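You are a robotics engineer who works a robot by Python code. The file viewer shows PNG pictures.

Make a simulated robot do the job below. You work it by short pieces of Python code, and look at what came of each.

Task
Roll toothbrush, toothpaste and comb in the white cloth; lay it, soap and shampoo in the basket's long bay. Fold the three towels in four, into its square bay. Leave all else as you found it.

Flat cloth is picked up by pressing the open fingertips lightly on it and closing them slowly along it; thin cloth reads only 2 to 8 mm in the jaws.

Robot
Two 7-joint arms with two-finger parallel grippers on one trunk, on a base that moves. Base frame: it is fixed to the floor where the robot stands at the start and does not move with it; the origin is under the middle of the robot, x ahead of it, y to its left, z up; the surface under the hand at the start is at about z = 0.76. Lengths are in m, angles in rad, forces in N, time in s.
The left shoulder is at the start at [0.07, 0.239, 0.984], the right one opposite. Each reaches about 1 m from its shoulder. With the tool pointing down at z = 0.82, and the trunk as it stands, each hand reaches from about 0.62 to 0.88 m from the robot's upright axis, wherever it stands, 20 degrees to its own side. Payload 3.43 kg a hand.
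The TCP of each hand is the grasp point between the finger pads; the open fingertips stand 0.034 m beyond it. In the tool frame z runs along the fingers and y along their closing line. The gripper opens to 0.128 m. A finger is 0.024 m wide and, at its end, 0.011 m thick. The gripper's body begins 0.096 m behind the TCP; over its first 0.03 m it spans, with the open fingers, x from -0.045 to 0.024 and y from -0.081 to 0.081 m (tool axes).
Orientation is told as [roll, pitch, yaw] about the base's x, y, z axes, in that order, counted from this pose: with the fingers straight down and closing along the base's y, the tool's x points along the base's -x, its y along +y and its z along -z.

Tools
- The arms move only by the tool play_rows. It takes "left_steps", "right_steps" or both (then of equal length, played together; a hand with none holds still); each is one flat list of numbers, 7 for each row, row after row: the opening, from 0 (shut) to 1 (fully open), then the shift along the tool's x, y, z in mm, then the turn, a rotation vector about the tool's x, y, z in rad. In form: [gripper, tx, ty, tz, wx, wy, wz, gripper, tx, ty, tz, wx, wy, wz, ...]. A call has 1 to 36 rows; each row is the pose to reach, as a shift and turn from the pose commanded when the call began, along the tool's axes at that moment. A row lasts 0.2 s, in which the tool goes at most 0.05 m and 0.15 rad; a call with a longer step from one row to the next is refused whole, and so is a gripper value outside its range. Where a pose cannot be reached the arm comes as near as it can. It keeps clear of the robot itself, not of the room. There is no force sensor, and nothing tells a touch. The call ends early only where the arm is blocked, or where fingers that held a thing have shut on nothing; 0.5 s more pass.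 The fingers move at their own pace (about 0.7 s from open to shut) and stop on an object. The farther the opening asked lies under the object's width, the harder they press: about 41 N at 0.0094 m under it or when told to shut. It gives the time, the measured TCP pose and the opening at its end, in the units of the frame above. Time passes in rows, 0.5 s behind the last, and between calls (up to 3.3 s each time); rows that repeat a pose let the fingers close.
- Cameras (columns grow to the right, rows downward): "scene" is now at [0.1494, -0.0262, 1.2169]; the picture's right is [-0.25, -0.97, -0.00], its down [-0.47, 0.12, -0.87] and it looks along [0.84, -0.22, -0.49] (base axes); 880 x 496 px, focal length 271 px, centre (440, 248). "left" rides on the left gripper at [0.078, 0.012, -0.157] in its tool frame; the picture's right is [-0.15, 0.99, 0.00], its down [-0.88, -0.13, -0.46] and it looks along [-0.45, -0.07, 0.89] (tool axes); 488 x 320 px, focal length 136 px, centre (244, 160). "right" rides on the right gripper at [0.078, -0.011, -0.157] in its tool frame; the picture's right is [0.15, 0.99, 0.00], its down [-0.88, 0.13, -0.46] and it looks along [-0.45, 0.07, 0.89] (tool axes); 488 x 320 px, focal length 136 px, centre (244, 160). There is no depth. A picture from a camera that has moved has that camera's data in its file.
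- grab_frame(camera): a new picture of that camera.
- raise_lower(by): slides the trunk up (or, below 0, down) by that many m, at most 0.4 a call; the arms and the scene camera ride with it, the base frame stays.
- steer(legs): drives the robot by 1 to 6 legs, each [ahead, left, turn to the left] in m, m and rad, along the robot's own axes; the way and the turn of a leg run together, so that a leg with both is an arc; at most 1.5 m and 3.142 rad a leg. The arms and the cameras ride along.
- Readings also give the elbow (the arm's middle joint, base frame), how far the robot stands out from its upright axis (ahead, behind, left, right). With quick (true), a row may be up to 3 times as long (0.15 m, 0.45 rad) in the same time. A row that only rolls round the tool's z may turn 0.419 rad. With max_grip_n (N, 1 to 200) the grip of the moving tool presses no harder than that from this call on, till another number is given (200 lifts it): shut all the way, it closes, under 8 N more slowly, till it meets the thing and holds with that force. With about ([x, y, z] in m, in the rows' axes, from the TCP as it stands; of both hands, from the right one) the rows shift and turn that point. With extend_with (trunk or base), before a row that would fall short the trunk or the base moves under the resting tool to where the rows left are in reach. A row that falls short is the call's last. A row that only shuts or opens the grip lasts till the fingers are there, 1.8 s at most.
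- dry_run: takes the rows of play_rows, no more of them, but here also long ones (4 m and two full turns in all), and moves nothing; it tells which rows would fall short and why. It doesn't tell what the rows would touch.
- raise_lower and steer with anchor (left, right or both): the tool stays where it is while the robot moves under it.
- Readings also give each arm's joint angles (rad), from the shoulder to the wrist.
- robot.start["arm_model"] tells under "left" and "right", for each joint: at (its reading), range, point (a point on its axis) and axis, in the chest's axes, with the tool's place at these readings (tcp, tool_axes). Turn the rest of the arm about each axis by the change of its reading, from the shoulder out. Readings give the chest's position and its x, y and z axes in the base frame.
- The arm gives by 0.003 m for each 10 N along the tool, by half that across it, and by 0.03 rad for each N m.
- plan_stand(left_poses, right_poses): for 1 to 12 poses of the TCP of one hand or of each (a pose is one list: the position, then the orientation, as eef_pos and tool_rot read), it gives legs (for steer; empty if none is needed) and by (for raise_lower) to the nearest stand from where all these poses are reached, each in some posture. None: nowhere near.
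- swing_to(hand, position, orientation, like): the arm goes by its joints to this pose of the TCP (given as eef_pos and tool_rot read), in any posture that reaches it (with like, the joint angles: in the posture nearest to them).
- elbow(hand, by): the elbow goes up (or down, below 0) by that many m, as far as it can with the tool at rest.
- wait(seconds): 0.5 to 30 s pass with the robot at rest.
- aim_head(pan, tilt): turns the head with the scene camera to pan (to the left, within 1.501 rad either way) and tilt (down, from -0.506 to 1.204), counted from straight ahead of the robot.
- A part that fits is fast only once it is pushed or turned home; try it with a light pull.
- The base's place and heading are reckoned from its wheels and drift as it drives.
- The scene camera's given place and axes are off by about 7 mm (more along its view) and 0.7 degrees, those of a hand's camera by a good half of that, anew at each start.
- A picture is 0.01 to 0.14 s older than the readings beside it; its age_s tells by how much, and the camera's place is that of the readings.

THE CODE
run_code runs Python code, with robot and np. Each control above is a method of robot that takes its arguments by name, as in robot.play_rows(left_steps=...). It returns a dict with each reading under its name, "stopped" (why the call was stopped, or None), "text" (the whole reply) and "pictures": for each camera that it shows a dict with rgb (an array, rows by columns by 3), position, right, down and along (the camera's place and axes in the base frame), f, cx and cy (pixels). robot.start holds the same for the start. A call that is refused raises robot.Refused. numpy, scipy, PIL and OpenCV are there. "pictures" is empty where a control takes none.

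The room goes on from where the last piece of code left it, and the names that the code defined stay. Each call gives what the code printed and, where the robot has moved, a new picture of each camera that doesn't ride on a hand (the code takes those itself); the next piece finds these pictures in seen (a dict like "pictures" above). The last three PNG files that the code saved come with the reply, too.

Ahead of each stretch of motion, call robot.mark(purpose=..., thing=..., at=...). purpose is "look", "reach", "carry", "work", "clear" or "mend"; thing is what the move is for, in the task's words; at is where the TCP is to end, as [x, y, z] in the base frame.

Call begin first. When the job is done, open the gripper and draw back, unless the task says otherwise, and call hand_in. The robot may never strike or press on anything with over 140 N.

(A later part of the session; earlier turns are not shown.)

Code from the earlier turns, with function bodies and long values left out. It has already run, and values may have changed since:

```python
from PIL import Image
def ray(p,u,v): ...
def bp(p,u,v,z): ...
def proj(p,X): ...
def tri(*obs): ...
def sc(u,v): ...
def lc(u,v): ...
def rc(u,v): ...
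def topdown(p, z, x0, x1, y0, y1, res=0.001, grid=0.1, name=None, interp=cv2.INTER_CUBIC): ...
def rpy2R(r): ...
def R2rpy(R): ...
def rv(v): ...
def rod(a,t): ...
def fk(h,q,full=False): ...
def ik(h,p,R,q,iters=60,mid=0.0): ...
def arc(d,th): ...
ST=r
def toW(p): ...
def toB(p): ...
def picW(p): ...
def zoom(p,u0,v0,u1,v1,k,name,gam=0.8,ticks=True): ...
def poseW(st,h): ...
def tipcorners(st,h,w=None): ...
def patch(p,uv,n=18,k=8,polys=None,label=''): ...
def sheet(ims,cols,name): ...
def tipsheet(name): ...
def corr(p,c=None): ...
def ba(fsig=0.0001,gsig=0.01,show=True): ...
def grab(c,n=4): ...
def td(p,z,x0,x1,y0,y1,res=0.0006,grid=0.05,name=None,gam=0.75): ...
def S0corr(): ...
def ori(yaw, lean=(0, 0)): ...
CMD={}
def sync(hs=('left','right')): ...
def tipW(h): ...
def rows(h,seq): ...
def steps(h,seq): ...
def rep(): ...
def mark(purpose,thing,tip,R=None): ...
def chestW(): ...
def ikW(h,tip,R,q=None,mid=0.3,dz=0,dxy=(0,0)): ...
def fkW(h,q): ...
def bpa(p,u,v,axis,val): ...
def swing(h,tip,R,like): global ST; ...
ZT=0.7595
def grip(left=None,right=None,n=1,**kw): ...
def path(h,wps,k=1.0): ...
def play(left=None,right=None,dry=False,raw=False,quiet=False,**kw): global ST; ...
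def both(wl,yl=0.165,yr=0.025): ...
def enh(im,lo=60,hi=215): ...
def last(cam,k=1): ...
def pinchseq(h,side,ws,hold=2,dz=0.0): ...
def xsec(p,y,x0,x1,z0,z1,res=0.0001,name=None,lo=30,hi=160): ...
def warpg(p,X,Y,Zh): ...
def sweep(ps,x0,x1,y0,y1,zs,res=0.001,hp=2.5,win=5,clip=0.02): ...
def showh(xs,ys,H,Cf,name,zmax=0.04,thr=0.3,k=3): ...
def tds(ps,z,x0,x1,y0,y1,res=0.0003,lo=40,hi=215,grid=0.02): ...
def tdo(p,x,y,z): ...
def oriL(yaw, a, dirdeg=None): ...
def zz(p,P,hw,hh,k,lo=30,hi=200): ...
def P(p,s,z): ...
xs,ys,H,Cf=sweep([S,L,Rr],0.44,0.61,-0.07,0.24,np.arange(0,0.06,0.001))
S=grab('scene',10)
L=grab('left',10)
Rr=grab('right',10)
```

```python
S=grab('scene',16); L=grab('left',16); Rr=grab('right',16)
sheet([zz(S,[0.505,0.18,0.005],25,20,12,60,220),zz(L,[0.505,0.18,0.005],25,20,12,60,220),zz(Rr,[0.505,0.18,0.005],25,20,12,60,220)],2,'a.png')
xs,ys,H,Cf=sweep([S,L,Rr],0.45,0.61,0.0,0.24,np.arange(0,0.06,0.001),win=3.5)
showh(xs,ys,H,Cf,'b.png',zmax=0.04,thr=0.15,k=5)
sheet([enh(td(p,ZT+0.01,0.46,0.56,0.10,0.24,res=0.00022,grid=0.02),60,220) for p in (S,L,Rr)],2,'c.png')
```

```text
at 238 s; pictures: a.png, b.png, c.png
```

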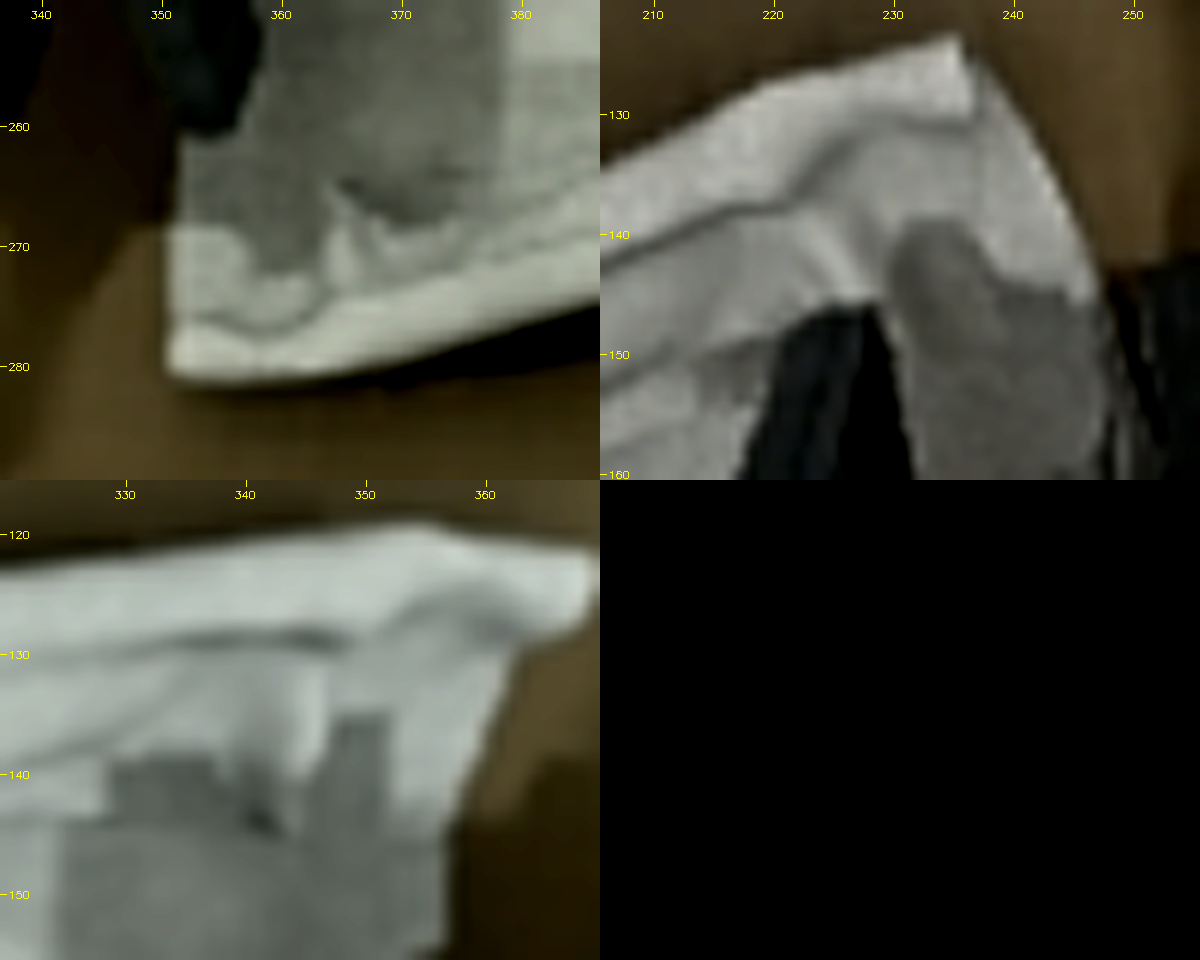

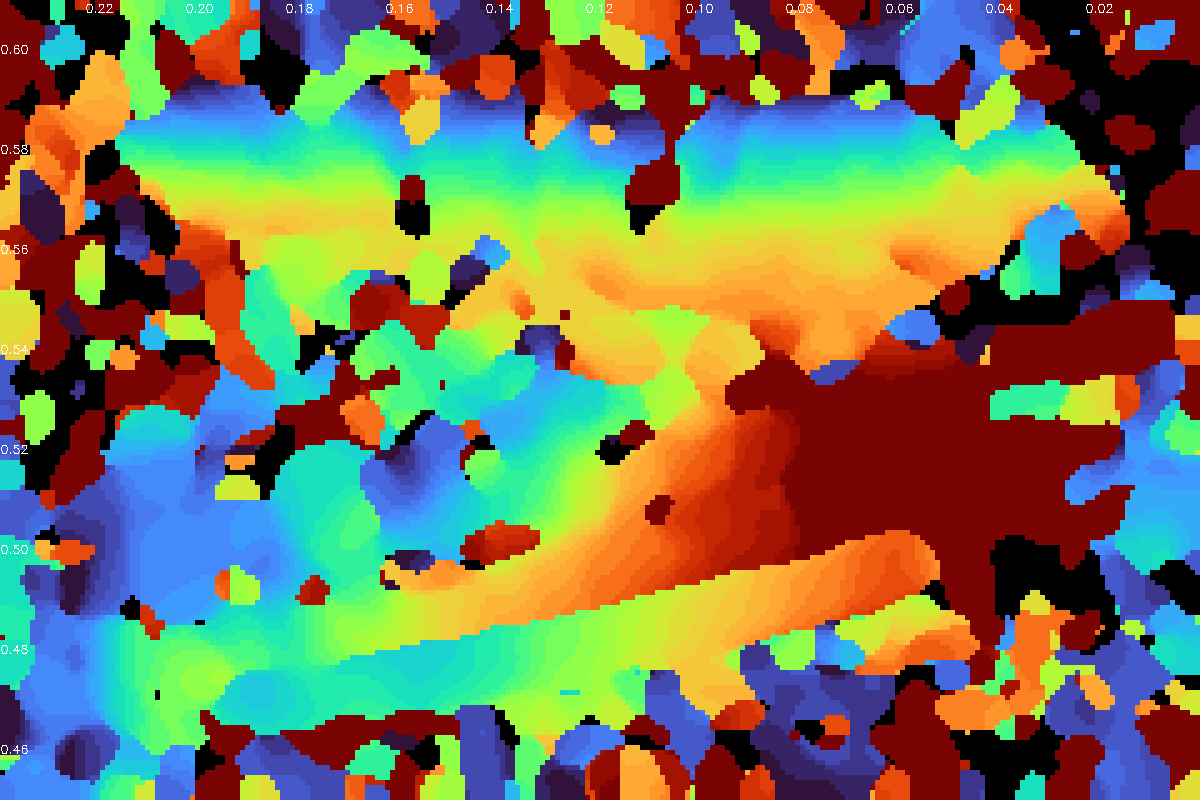

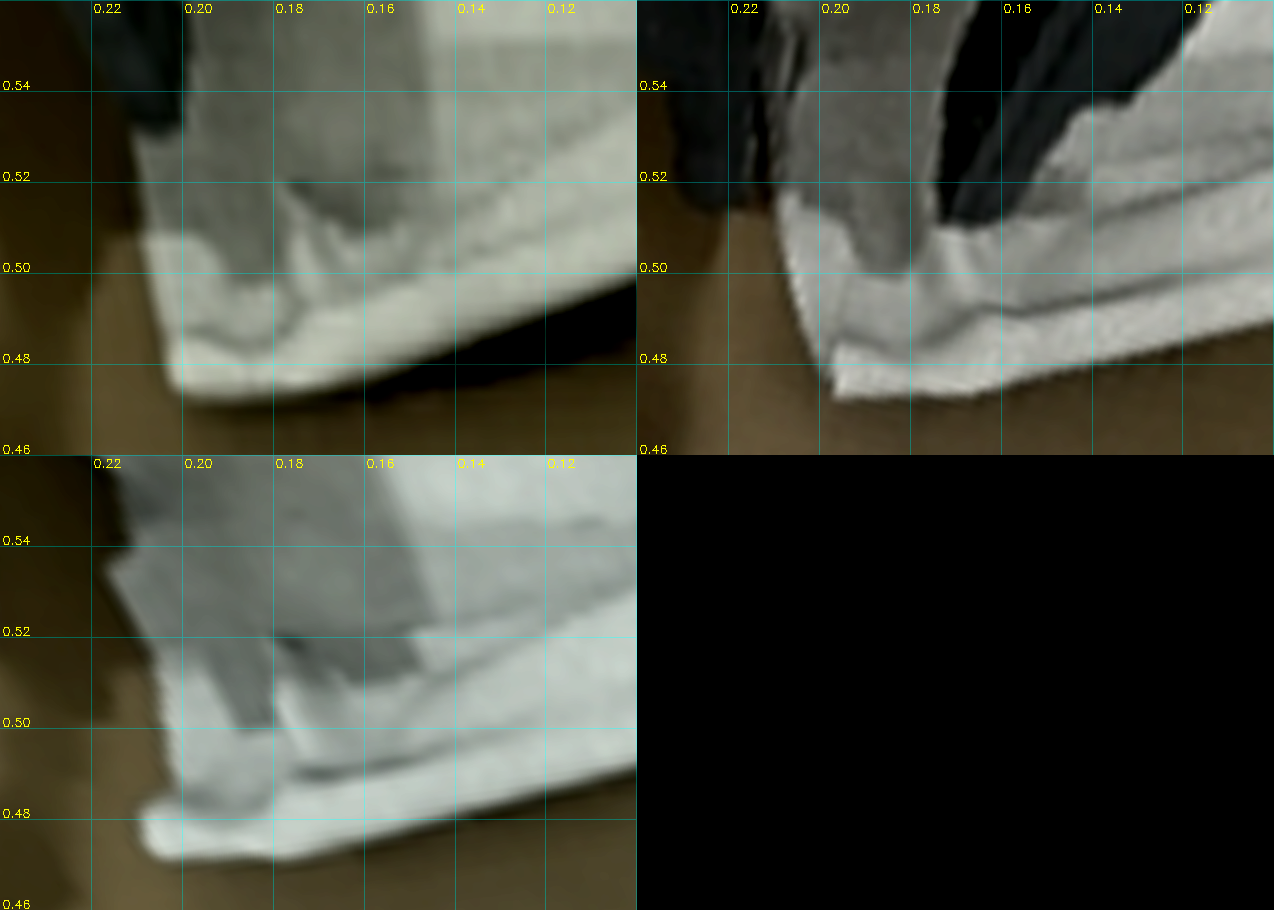

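```python
mark('reach','white cloth',[0.506,0.173,ZT+0.0065])
play(left=[(3,[0.506,0.173,ZT+0.03],ori(10),0.028),(2,[0.506,0.173,ZT+0.0062],None,0.028)],
     right=[(3,[0.527,-0.011,ZT+0.066],None,0)],quiet=True)
play(left=pinchseq('left',0,[0.021,0.014,0.0],hold=2),raw=True)
if ST['left_gripper_width']>0.0008:
    mark('work','white cloth',[0.53,0.176,ZT+0.06])
    play(left=[(2,[0.508,0.174,ZT+0.03],ori(6),0),(2,[0.522,0.176,ZT+0.056],ori(2),0)])
S=grab('scene',10); L=grab('left',10); Rr=grab('right',10)
Image.fromarray(zz(S,[0.53,0.09,0.02],80,45,8,20,220)).save('a.png')
Image.fromarray(zz(L,[0.53,0.09,0.02],100,60,6,20,220)).save('b.png')
Image.fromarray(zz(Rr,[0.53,0.09,0.02],100,60,6,20,220)).save('c.png')
```

```text
left tip [0.5065 0.1732 0.7659] err mm [0.5 0.2 0.2] rot err [-0.002  0.002 -0.006] w 0.002 q [ 1.52  0.69 -1.83  2.08  1.4  -1.34  1.58] elb [0.42 0.49 1.12]
right tip [ 0.5271 -0.0105  0.8248] err mm [ 0.1  0.5 -0.7] rot err [ 0.002 -0.004  0.002] w 0.002 q [ 1.57  0.33 -1.7   1.89  1.52 -1.44  1.56] elb [ 0.49 -0.35  1.14]
t 241.7 chest [0.0045 0.0024 1.1457] stopped None []
left tip [0.5221 0.1764 0.8156] err mm [0.1 0.4 0.1] rot err [ 0.002 -0.002 -0.002] w 0.002 q [ 1.6   0.7  -1.78  2.06  1.5  -1.4   1.4 ] elb [0.42 0.49 1.15]
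right tip [ 0.5272 -0.0105  0.8248] err mm [ 0.2  0.5 -0.7] rot err [ 0.002 -0.004  0.002] w 0.002 q [ 1.57  0.33 -1.7   1.89  1.52 -1.44  1.56] elb [ 0.49 -0.35  1.14]
t 243.0 chest [0.0046 0.0024 1.1457] stopped None []
at 243 s; pictures: scene, a.png, b.png, c.png
```

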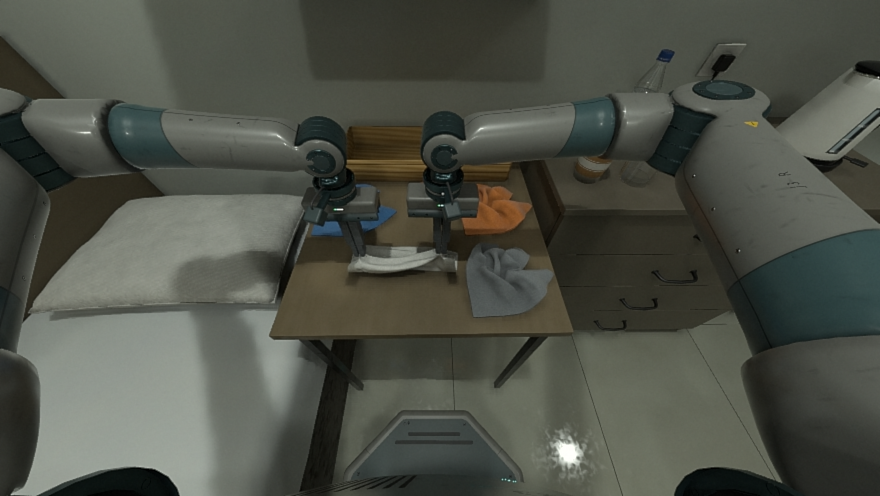

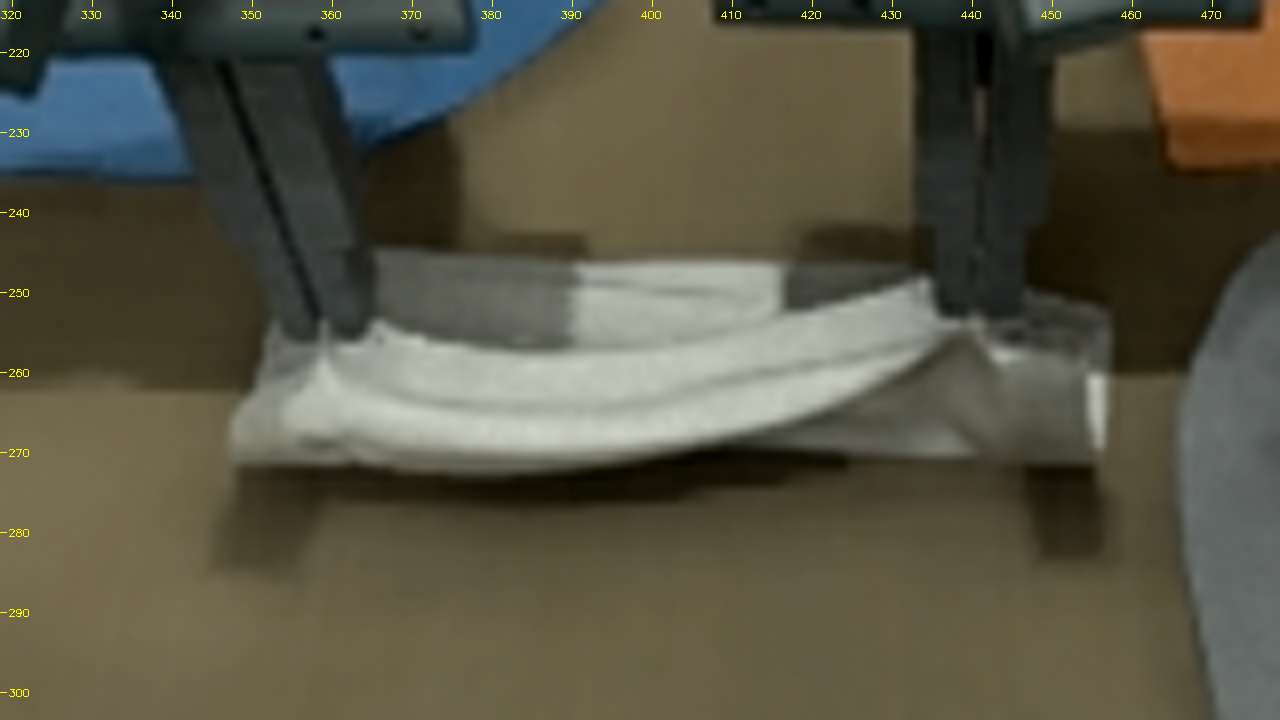

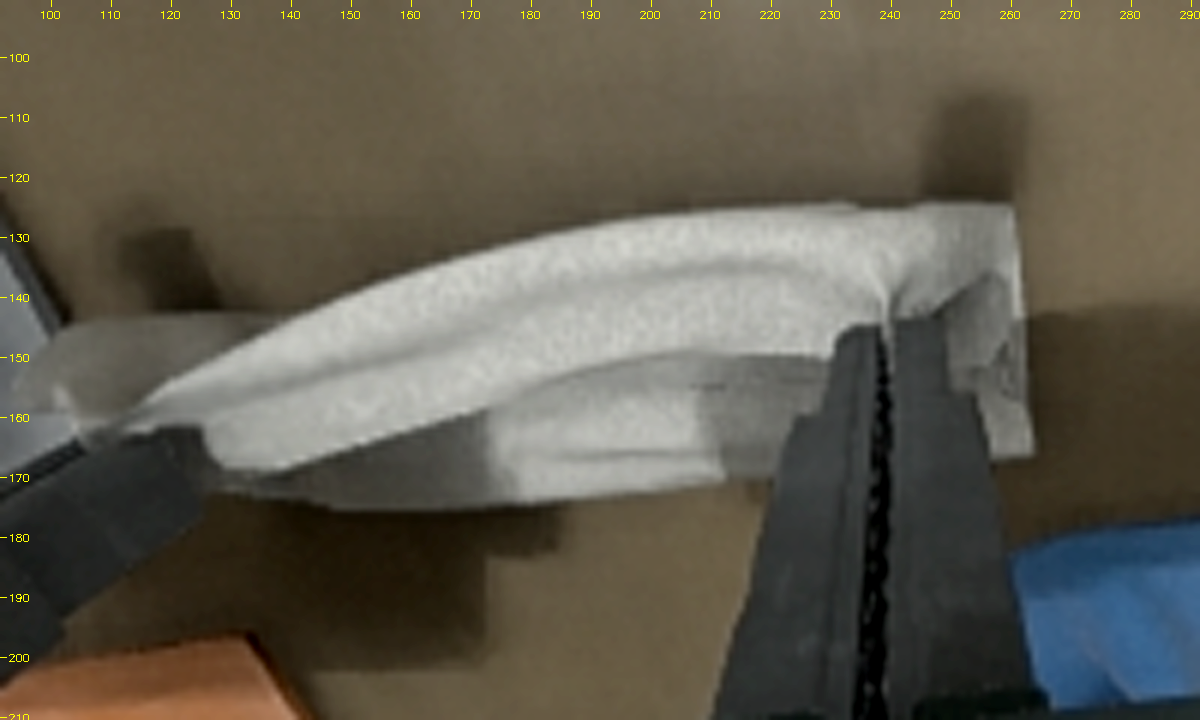

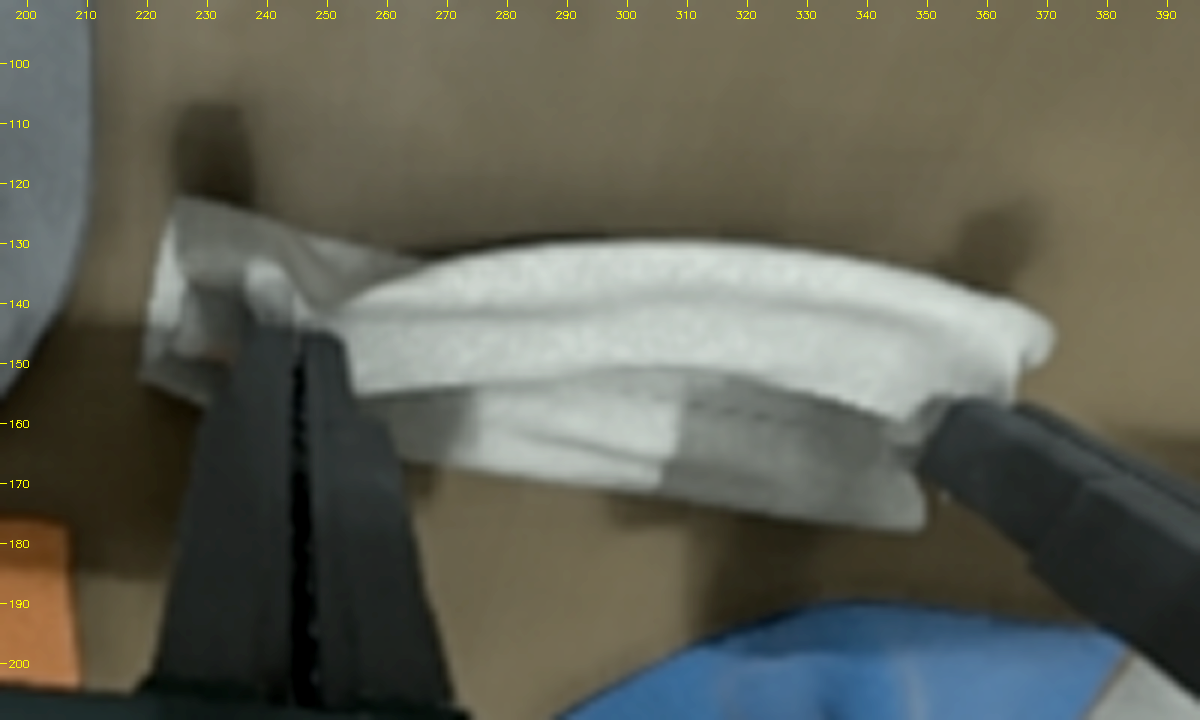

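```python
mark('work','white cloth',[0.596,-0.014,ZT+0.036])
play(left=[(2,[0.535,0.181,ZT+0.076],ori(0),0),(2,[0.570,0.182,ZT+0.068],None,0),(2,[0.596,0.182,ZT+0.04],None,0)],
     right=[(2,[0.538,-0.014,ZT+0.076],ori(0),0),(2,[0.570,-0.014,ZT+0.068],None,0),(2,[0.594,-0.014,ZT+0.04],None,0)])
S=grab('scene',10); L=grab('left',10); Rr=grab('right',10)
tds([S,L,Rr],0.02,0.48,0.64,-0.08,0.24,res=0.00028,lo=10,hi=200)
```

```text
left tip [0.5957 0.1824 0.7997] err mm [-0.3  0.4  0.2] rot err [-0.    -0.002 -0.   ] w 0.002 q [ 1.58  0.64 -1.78  1.81  1.52 -1.36  1.17] elb [0.43 0.47 1.14]
right tip [ 0.5938 -0.0133  0.7991] err mm [-0.2  0.7 -0.4] rot err [ 0.002 -0.003  0.004] w 0.002 q [ 1.53  0.3  -1.72  1.66  1.51 -1.41  1.36] elb [ 0.49 -0.33  1.12]
t 245.1 chest [0.0048 0.0023 1.145 ] stopped None []
at 245 s; pictures: scene, a.png, b.png, c.png
```

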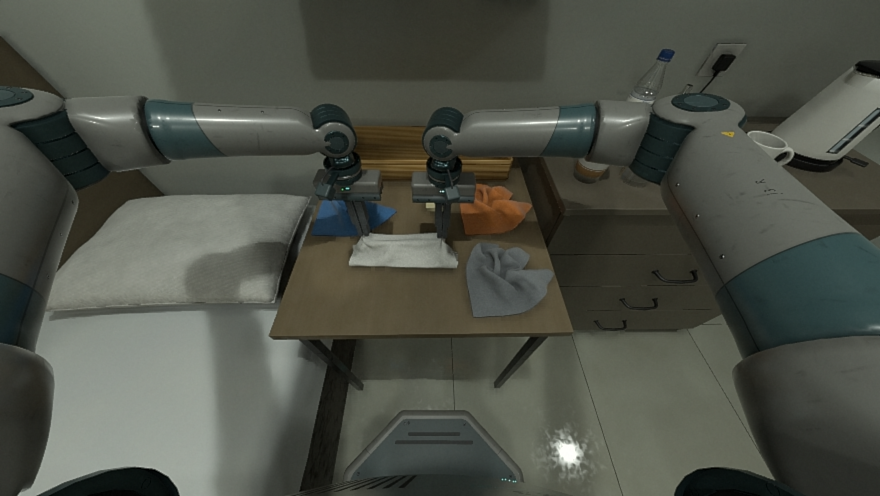

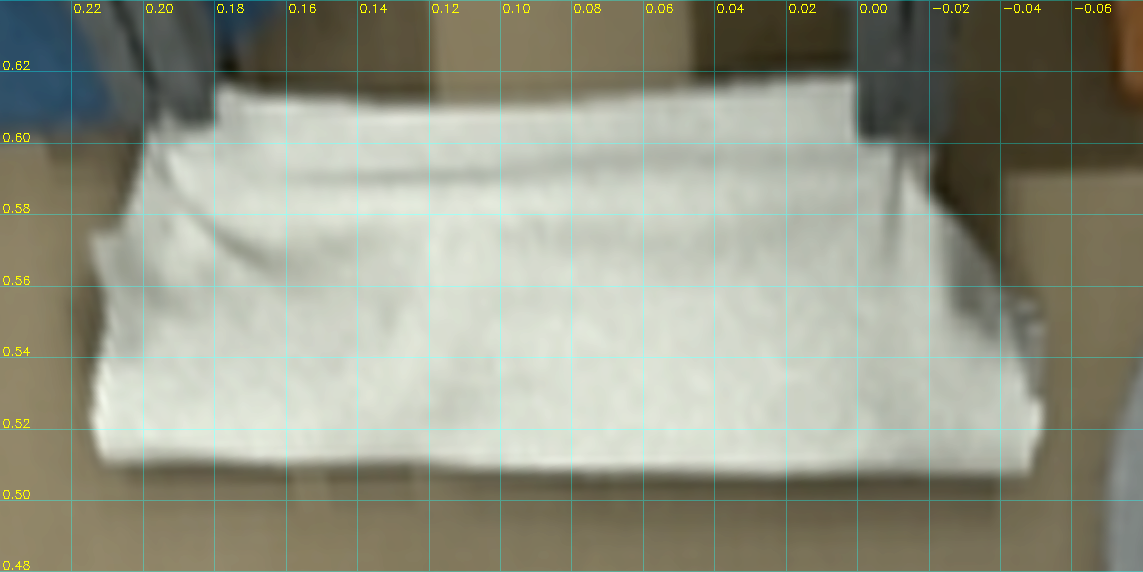

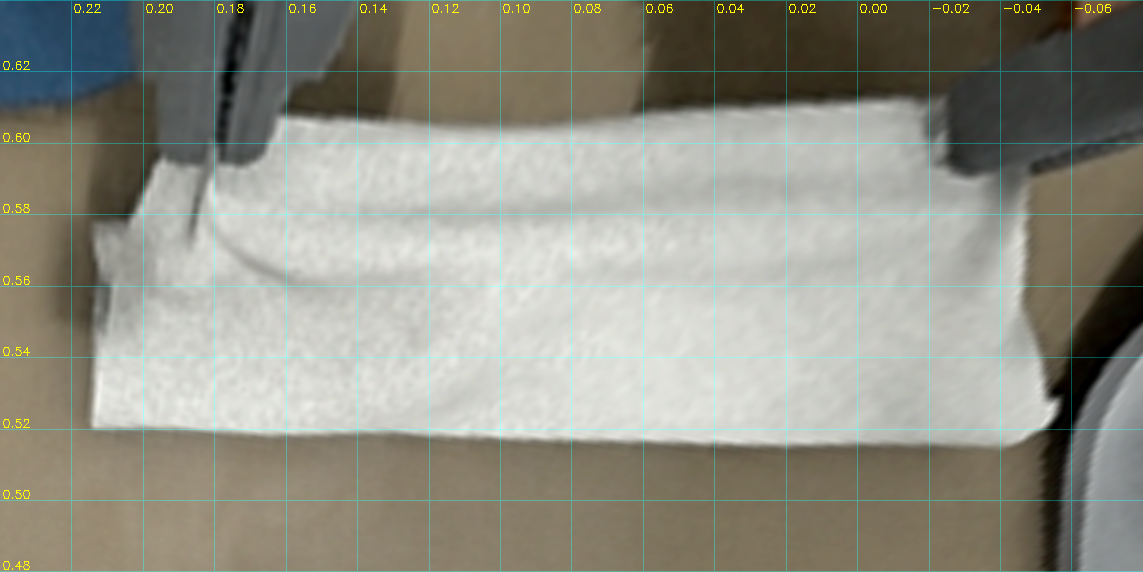

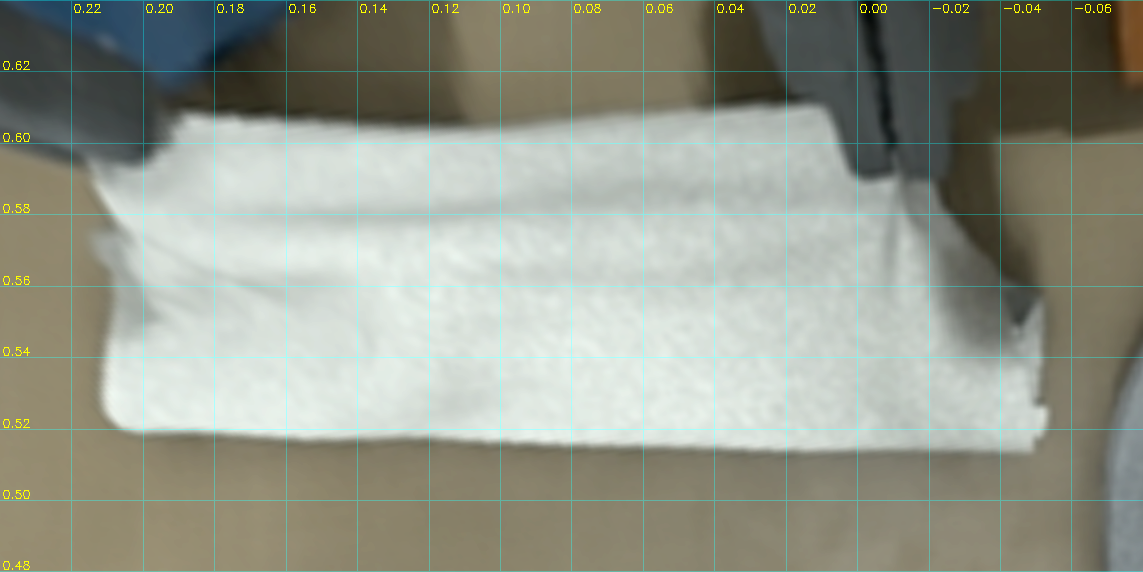

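```python
mark('work','white cloth',[0.603,-0.014,ZT+0.006])
play(left=[(2,[0.605,0.182,ZT+0.022],None,0),(2,[0.607,0.182,ZT+0.006],None,0)],
     right=[(2,[0.602,-0.014,ZT+0.022],None,0),(2,[0.603,-0.014,ZT+0.006],None,0)])
S=grab('scene',10); L=grab('left',10); Rr=grab('right',10)
tds([S,L,Rr],0.012,0.48,0.64,-0.08,0.24,res=0.00028,lo=10,hi=200)
xs,ys,H,Cf=sweep([S,L,Rr],0.49,0.64,-0.07,0.24,np.arange(0,0.05,0.001),win=3.5)
showh(xs,ys,H,Cf,'c.png',zmax=0.04,thr=0.15,k=4)
```

```text
left tip [0.6071 0.1822 0.7661] err mm [0.1 0.2 0.6] rot err [-0.    -0.002 -0.   ] w 0.002 q [ 1.53  0.62 -1.8   1.75  1.48 -1.33  1.14] elb [0.44 0.46 1.12]
right tip [ 0.6035 -0.0128  0.7653] err mm [ 0.5  1.2 -0.2] rot err [ 0.002 -0.004  0.002] w 0.002 q [ 1.48  0.28 -1.73  1.6   1.47 -1.38  1.33] elb [ 0.49 -0.33  1.1 ]
t 246.3 chest [0.0051 0.0023 1.145 ] stopped None []
at 246 s; pictures: scene, a.png, b.png, c.png
```

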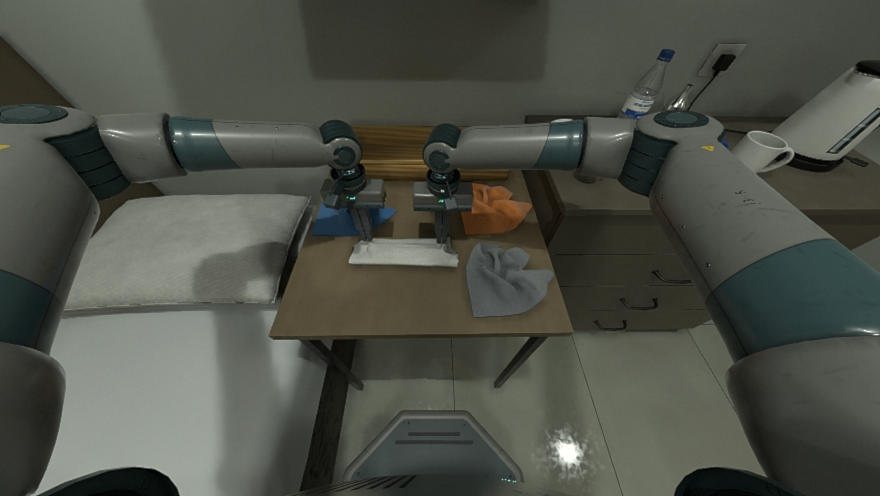

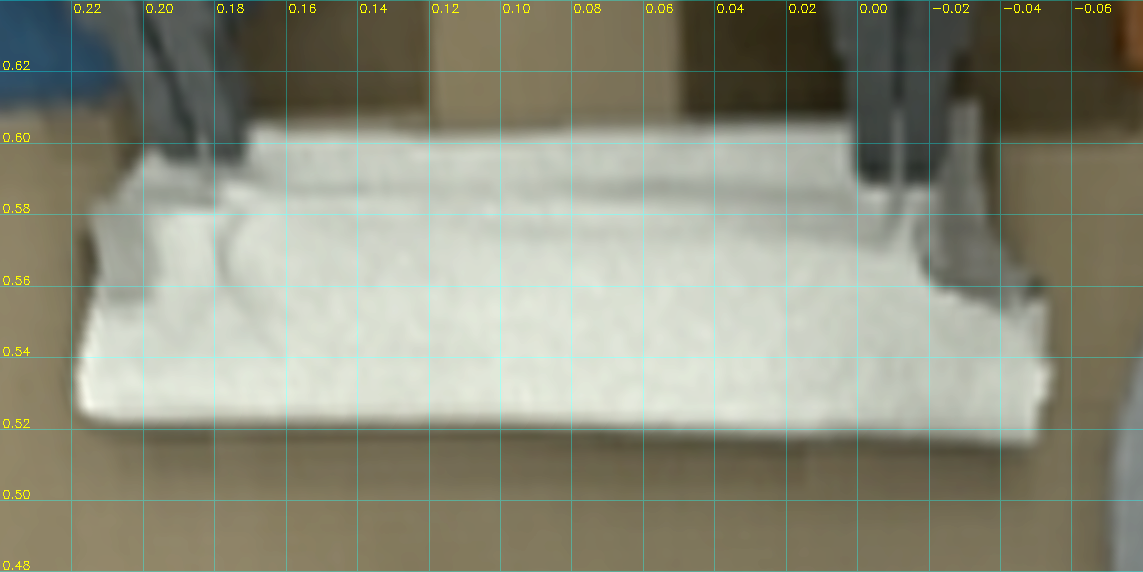

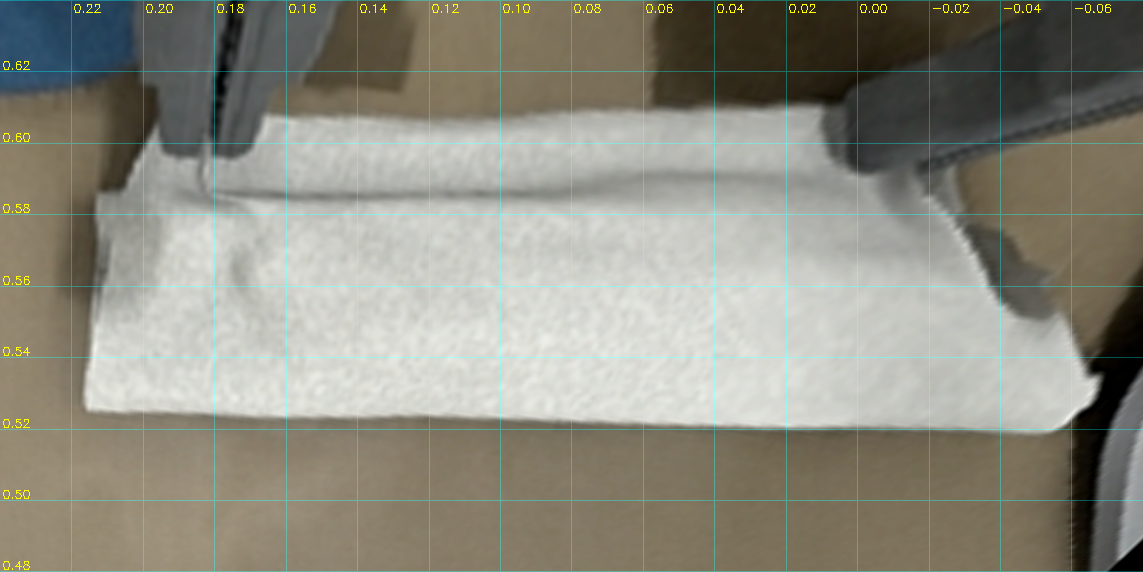

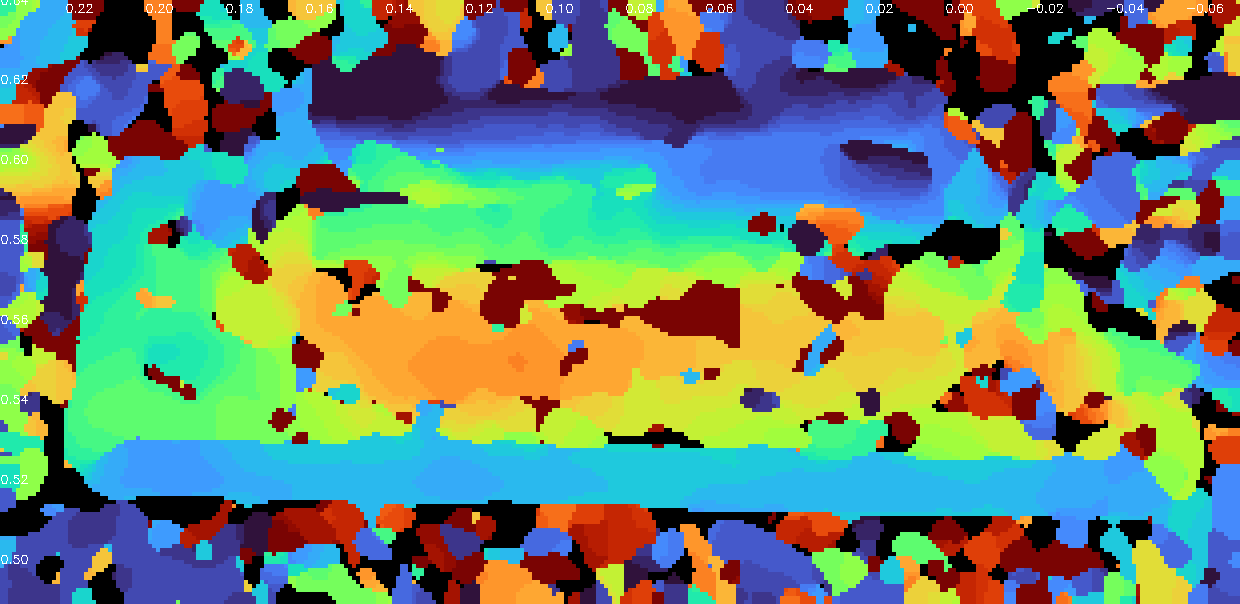

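```python
mark('reach','white cloth',[0.555,-0.038,ZT+0.05])
pL=CMD['left'][0]; pR=CMD['right'][0]
play(left=[(2,None,None,0.014),(2,pL+[0,0,0.035],None,0.014),(11,[0.556,0.2,ZT+0.06],ori(-91),0.08)],
     right=[(2,None,None,0.014),(2,pR+[0,0,0.035],None,0.014),(11,[0.552,-0.038,ZT+0.06],ori(89),0.084)])
S=grab('scene',10); L=grab('left',10); Rr=grab('right',10)
tds([S,L,Rr],0.012,0.48,0.64,-0.09,0.25,res=0.00028,lo=10,hi=200)
```

```text
left tip [0.5565 0.2001 0.8199] err mm [0.5 0.1 0.4] rot err [-0.002  0.002  0.002] w 0.0806 q [ 1.64  0.72 -1.8   1.96  1.54 -1.38 -0.35] elb [0.41 0.5  1.16]
right tip [ 0.5518 -0.0374  0.8186] err mm [-0.2  0.6 -0.9] rot err [ 0.002 -0.002 -0.003] w 0.0844 q [ 1.58  0.38 -1.73  1.84  1.53 -1.42 -0.08] elb [ 0.48 -0.37  1.14]
t 251.1 chest [0.0048 0.0023 1.1437] stopped None []
at 251 s; pictures: scene, a.png, b.png, c.png
```

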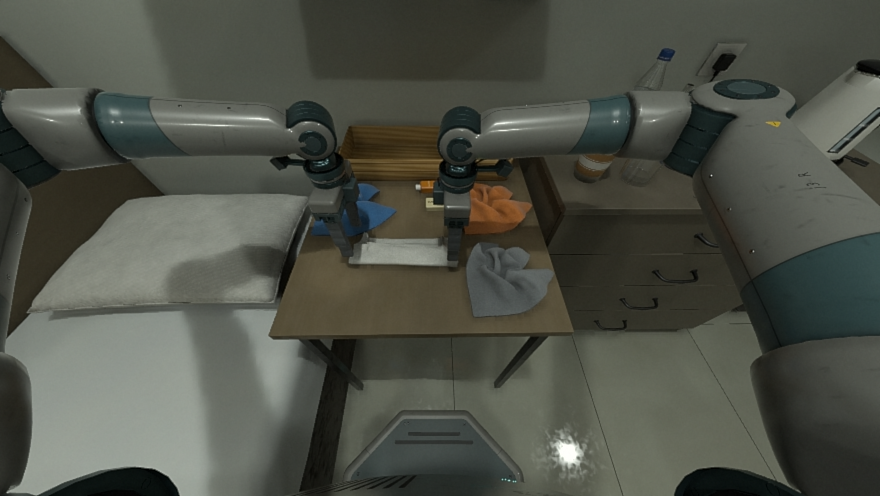

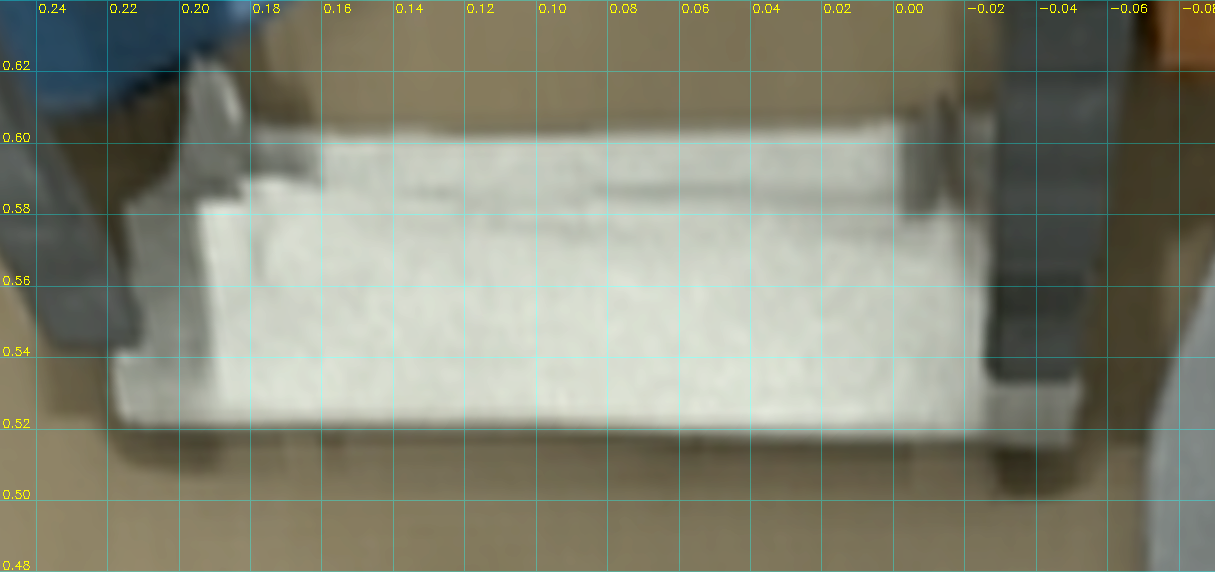

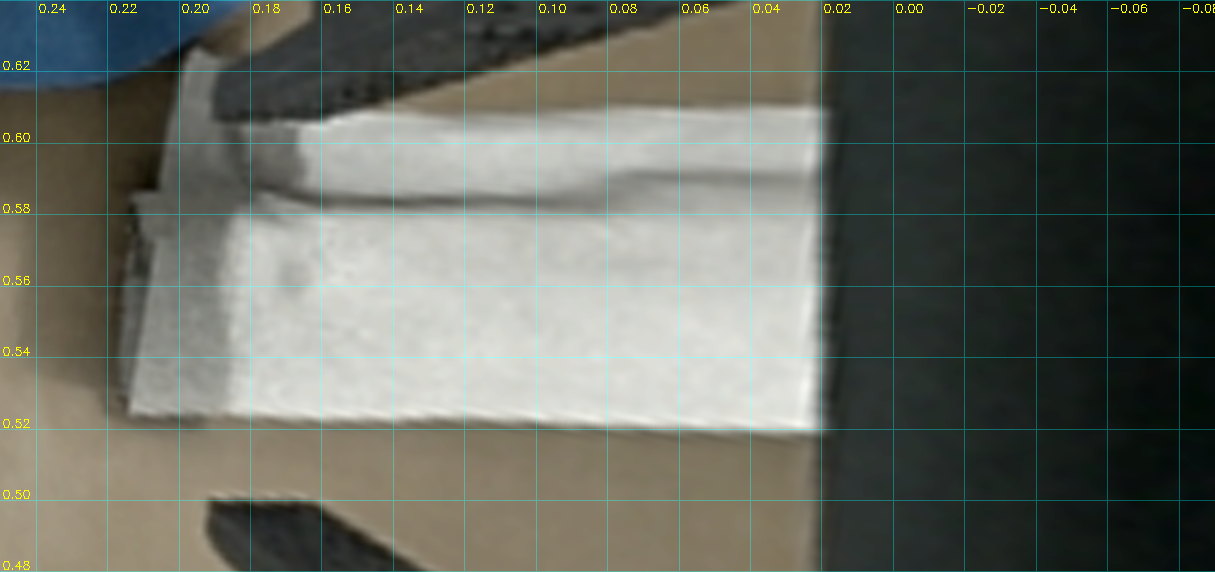

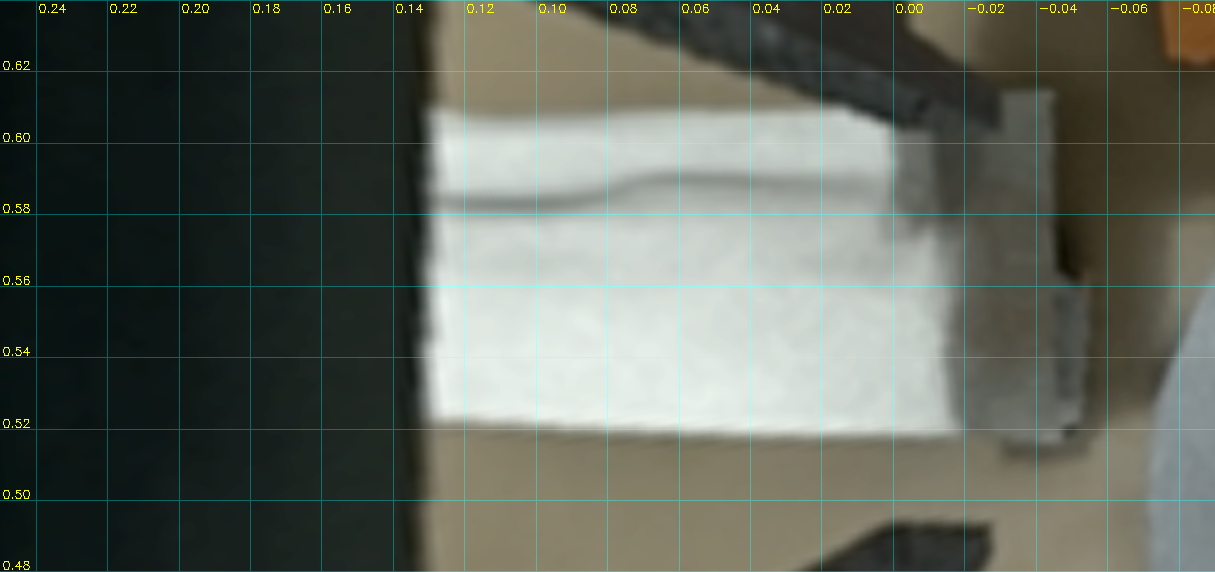

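```python
for dx in (0.12,0.15):
  for lean in (-10,-20):
    print('dx',dx,'lean',lean)
    play(left=[(8,[0.88-dx,0.254,ZT+0.135],ori(-90,(-28,0)),0.01),(4,[0.93-dx,0.254,ZT+0.11],ori(-90,(-25,0)),0.01),(4,[0.975-dx,0.254,ZT+0.012],ori(-90,(lean,0)),0.01)],
     right=[(8,[0.88-dx,0.018,ZT+0.135],ori(90,(-28,0)),0.01),(4,[0.93-dx,0.018,ZT+0.11],ori(90,(-25,0)),0.01),(4,[0.975-dx,0.018,ZT+0.012],ori(90,(lean,0)),0.01)],dry=True)
```

```text
dx 0.12 lean -10
rows 16 k 1.0 max step {'left': array([0.037, 0.077]), 'right': array([0.037, 0.077])} right hand would fall short: row 16 (row 16: the arm is stretched; short by 0.015 m and 0.052 rad; no clear posture reaches the last pose from here; it does with the base 0.1 m ahead and 0.0 to the left; it does with the tool turned by [-0.524, 0.017, 0.0] rad about the base axes; with extend_with the robot looks for a place from which the rows are in reach)
dx 0.12 lean -20
rows 16 k 1.0 max step {'left': array([0.036, 0.074]), 'right': array([0.037, 0.074])} every row is in reach
dx 0.15 lean -10
rows 16 k 1.0 max step {'left': array([0.037, 0.077]), 'right': array([0.037, 0.077])} every row is in reach
dx 0.15 lean -20
rows 16 k 1.0 max step {'left': array([0.036, 0.074]), 'right': array([0.036, 0.074])} every row is in reach
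at 251 s; pictures: scene
```

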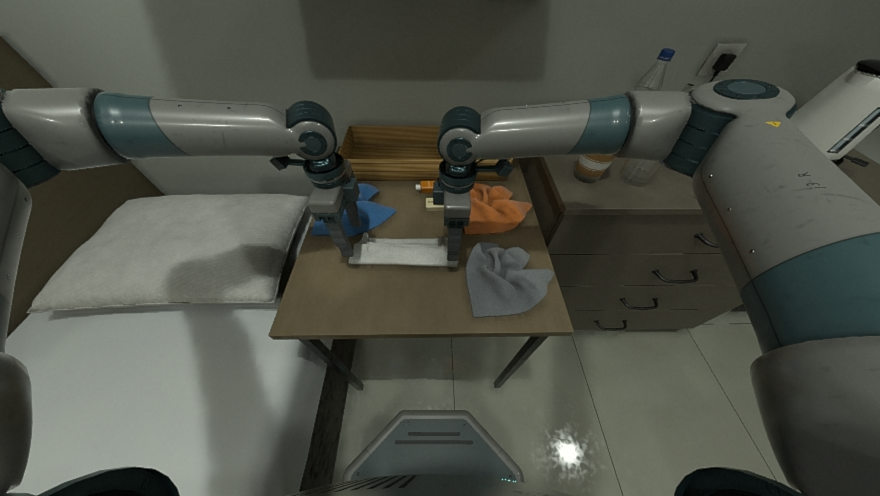

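```python
mark('reach','white cloth',[0.553,-0.038,ZT+0.001])
play(left=[(2,[0.556,0.198,ZT+0.02],None,0.08),(2,[0.556,0.198,ZT+0.0008],None,0.08)],
     right=[(2,[0.552,-0.038,ZT+0.02],None,0.084),(2,[0.552,-0.038,ZT+0.0008],None,0.084)])
ws=[0.072,0.062,0.053,0.045,0.037,0.030,0.024]
pL,RL,_=CMD['left']; pR,RR,_=CMD['right']
play(left=[(pL,RL,w) for w in ws],right=[(pR,RR,w) for w in ws],raw=True)
grip(left=0.0,right=0.0,n=1,max_grip_n=25)
S=grab('scene',8); L=grab('left',8); Rr=grab('right',8)
Image.fromarray(zz(S,[0.555,0.08,0.02],80,45,8,20,220)).save('a.png')
Image.fromarray(zz(L,[0.555,0.18,0.02],70,60,7,20,220)).save('b.png')
Image.fromarray(zz(Rr,[0.555,-0.02,0.02],70,60,7,20,220)).save('c.png')
```

```text
left tip [0.5559 0.1985 0.7613] err mm [-0.1  0.5  1. ] rot err [-0.002  0.002  0.004] w 0.0806 q [ 1.53  0.7  -1.84  1.92  1.44 -1.31 -0.35] elb [0.42 0.49 1.12]
right tip [ 0.5517 -0.037   0.7615] err mm [-0.3  1.   1.2] rot err [ 0.002 -0.005 -0.003] w 0.0841 q [ 1.5   0.36 -1.78  1.81  1.44 -1.35 -0.08] elb [ 0.48 -0.36  1.11]
t 252.3 chest [0.0041 0.0024 1.1456] stopped None []
left tip [0.5558 0.1988 0.7612] err mm [-0.2  0.8  0.9] rot err [ 0.002 -0.003 -0.005] w 0.0238 q [ 1.53  0.7  -1.84  1.93  1.43 -1.31 -0.35] elb [0.42 0.49 1.12]
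right tip [ 0.5529 -0.037   0.7616] err mm [0.9 1.  1.3] rot err [ 0.004 -0.007 -0.001] w 0.0235 q [ 1.5   0.36 -1.78  1.81  1.44 -1.35 -0.09] elb [ 0.48 -0.36  1.11]
t 269.1 chest [0.0042 0.0024 1.1454] stopped None []
left tip [0.5559 0.198  0.7611] err mm [-0.1 -0.   0.8] rot err [-0.004 -0.004 -0.005] w 0.0061 q [ 1.53  0.7  -1.83  1.92  1.44 -1.31 -0.35] elb [0.42 0.49 1.12]
right tip [ 0.5526 -0.0369  0.7616] err mm [0.6 1.1 1.3] rot err [ 0.005 -0.005 -0.001] w 0.0075 q [ 1.5   0.37 -1.78  1.81  1.44 -1.35 -0.09] elb [ 0.48 -0.36  1.11]
t 270.3 chest [0.004  0.0022 1.1454] stopped None []
at 270 s; pictures: scene, a.png, b.png, c.png
```

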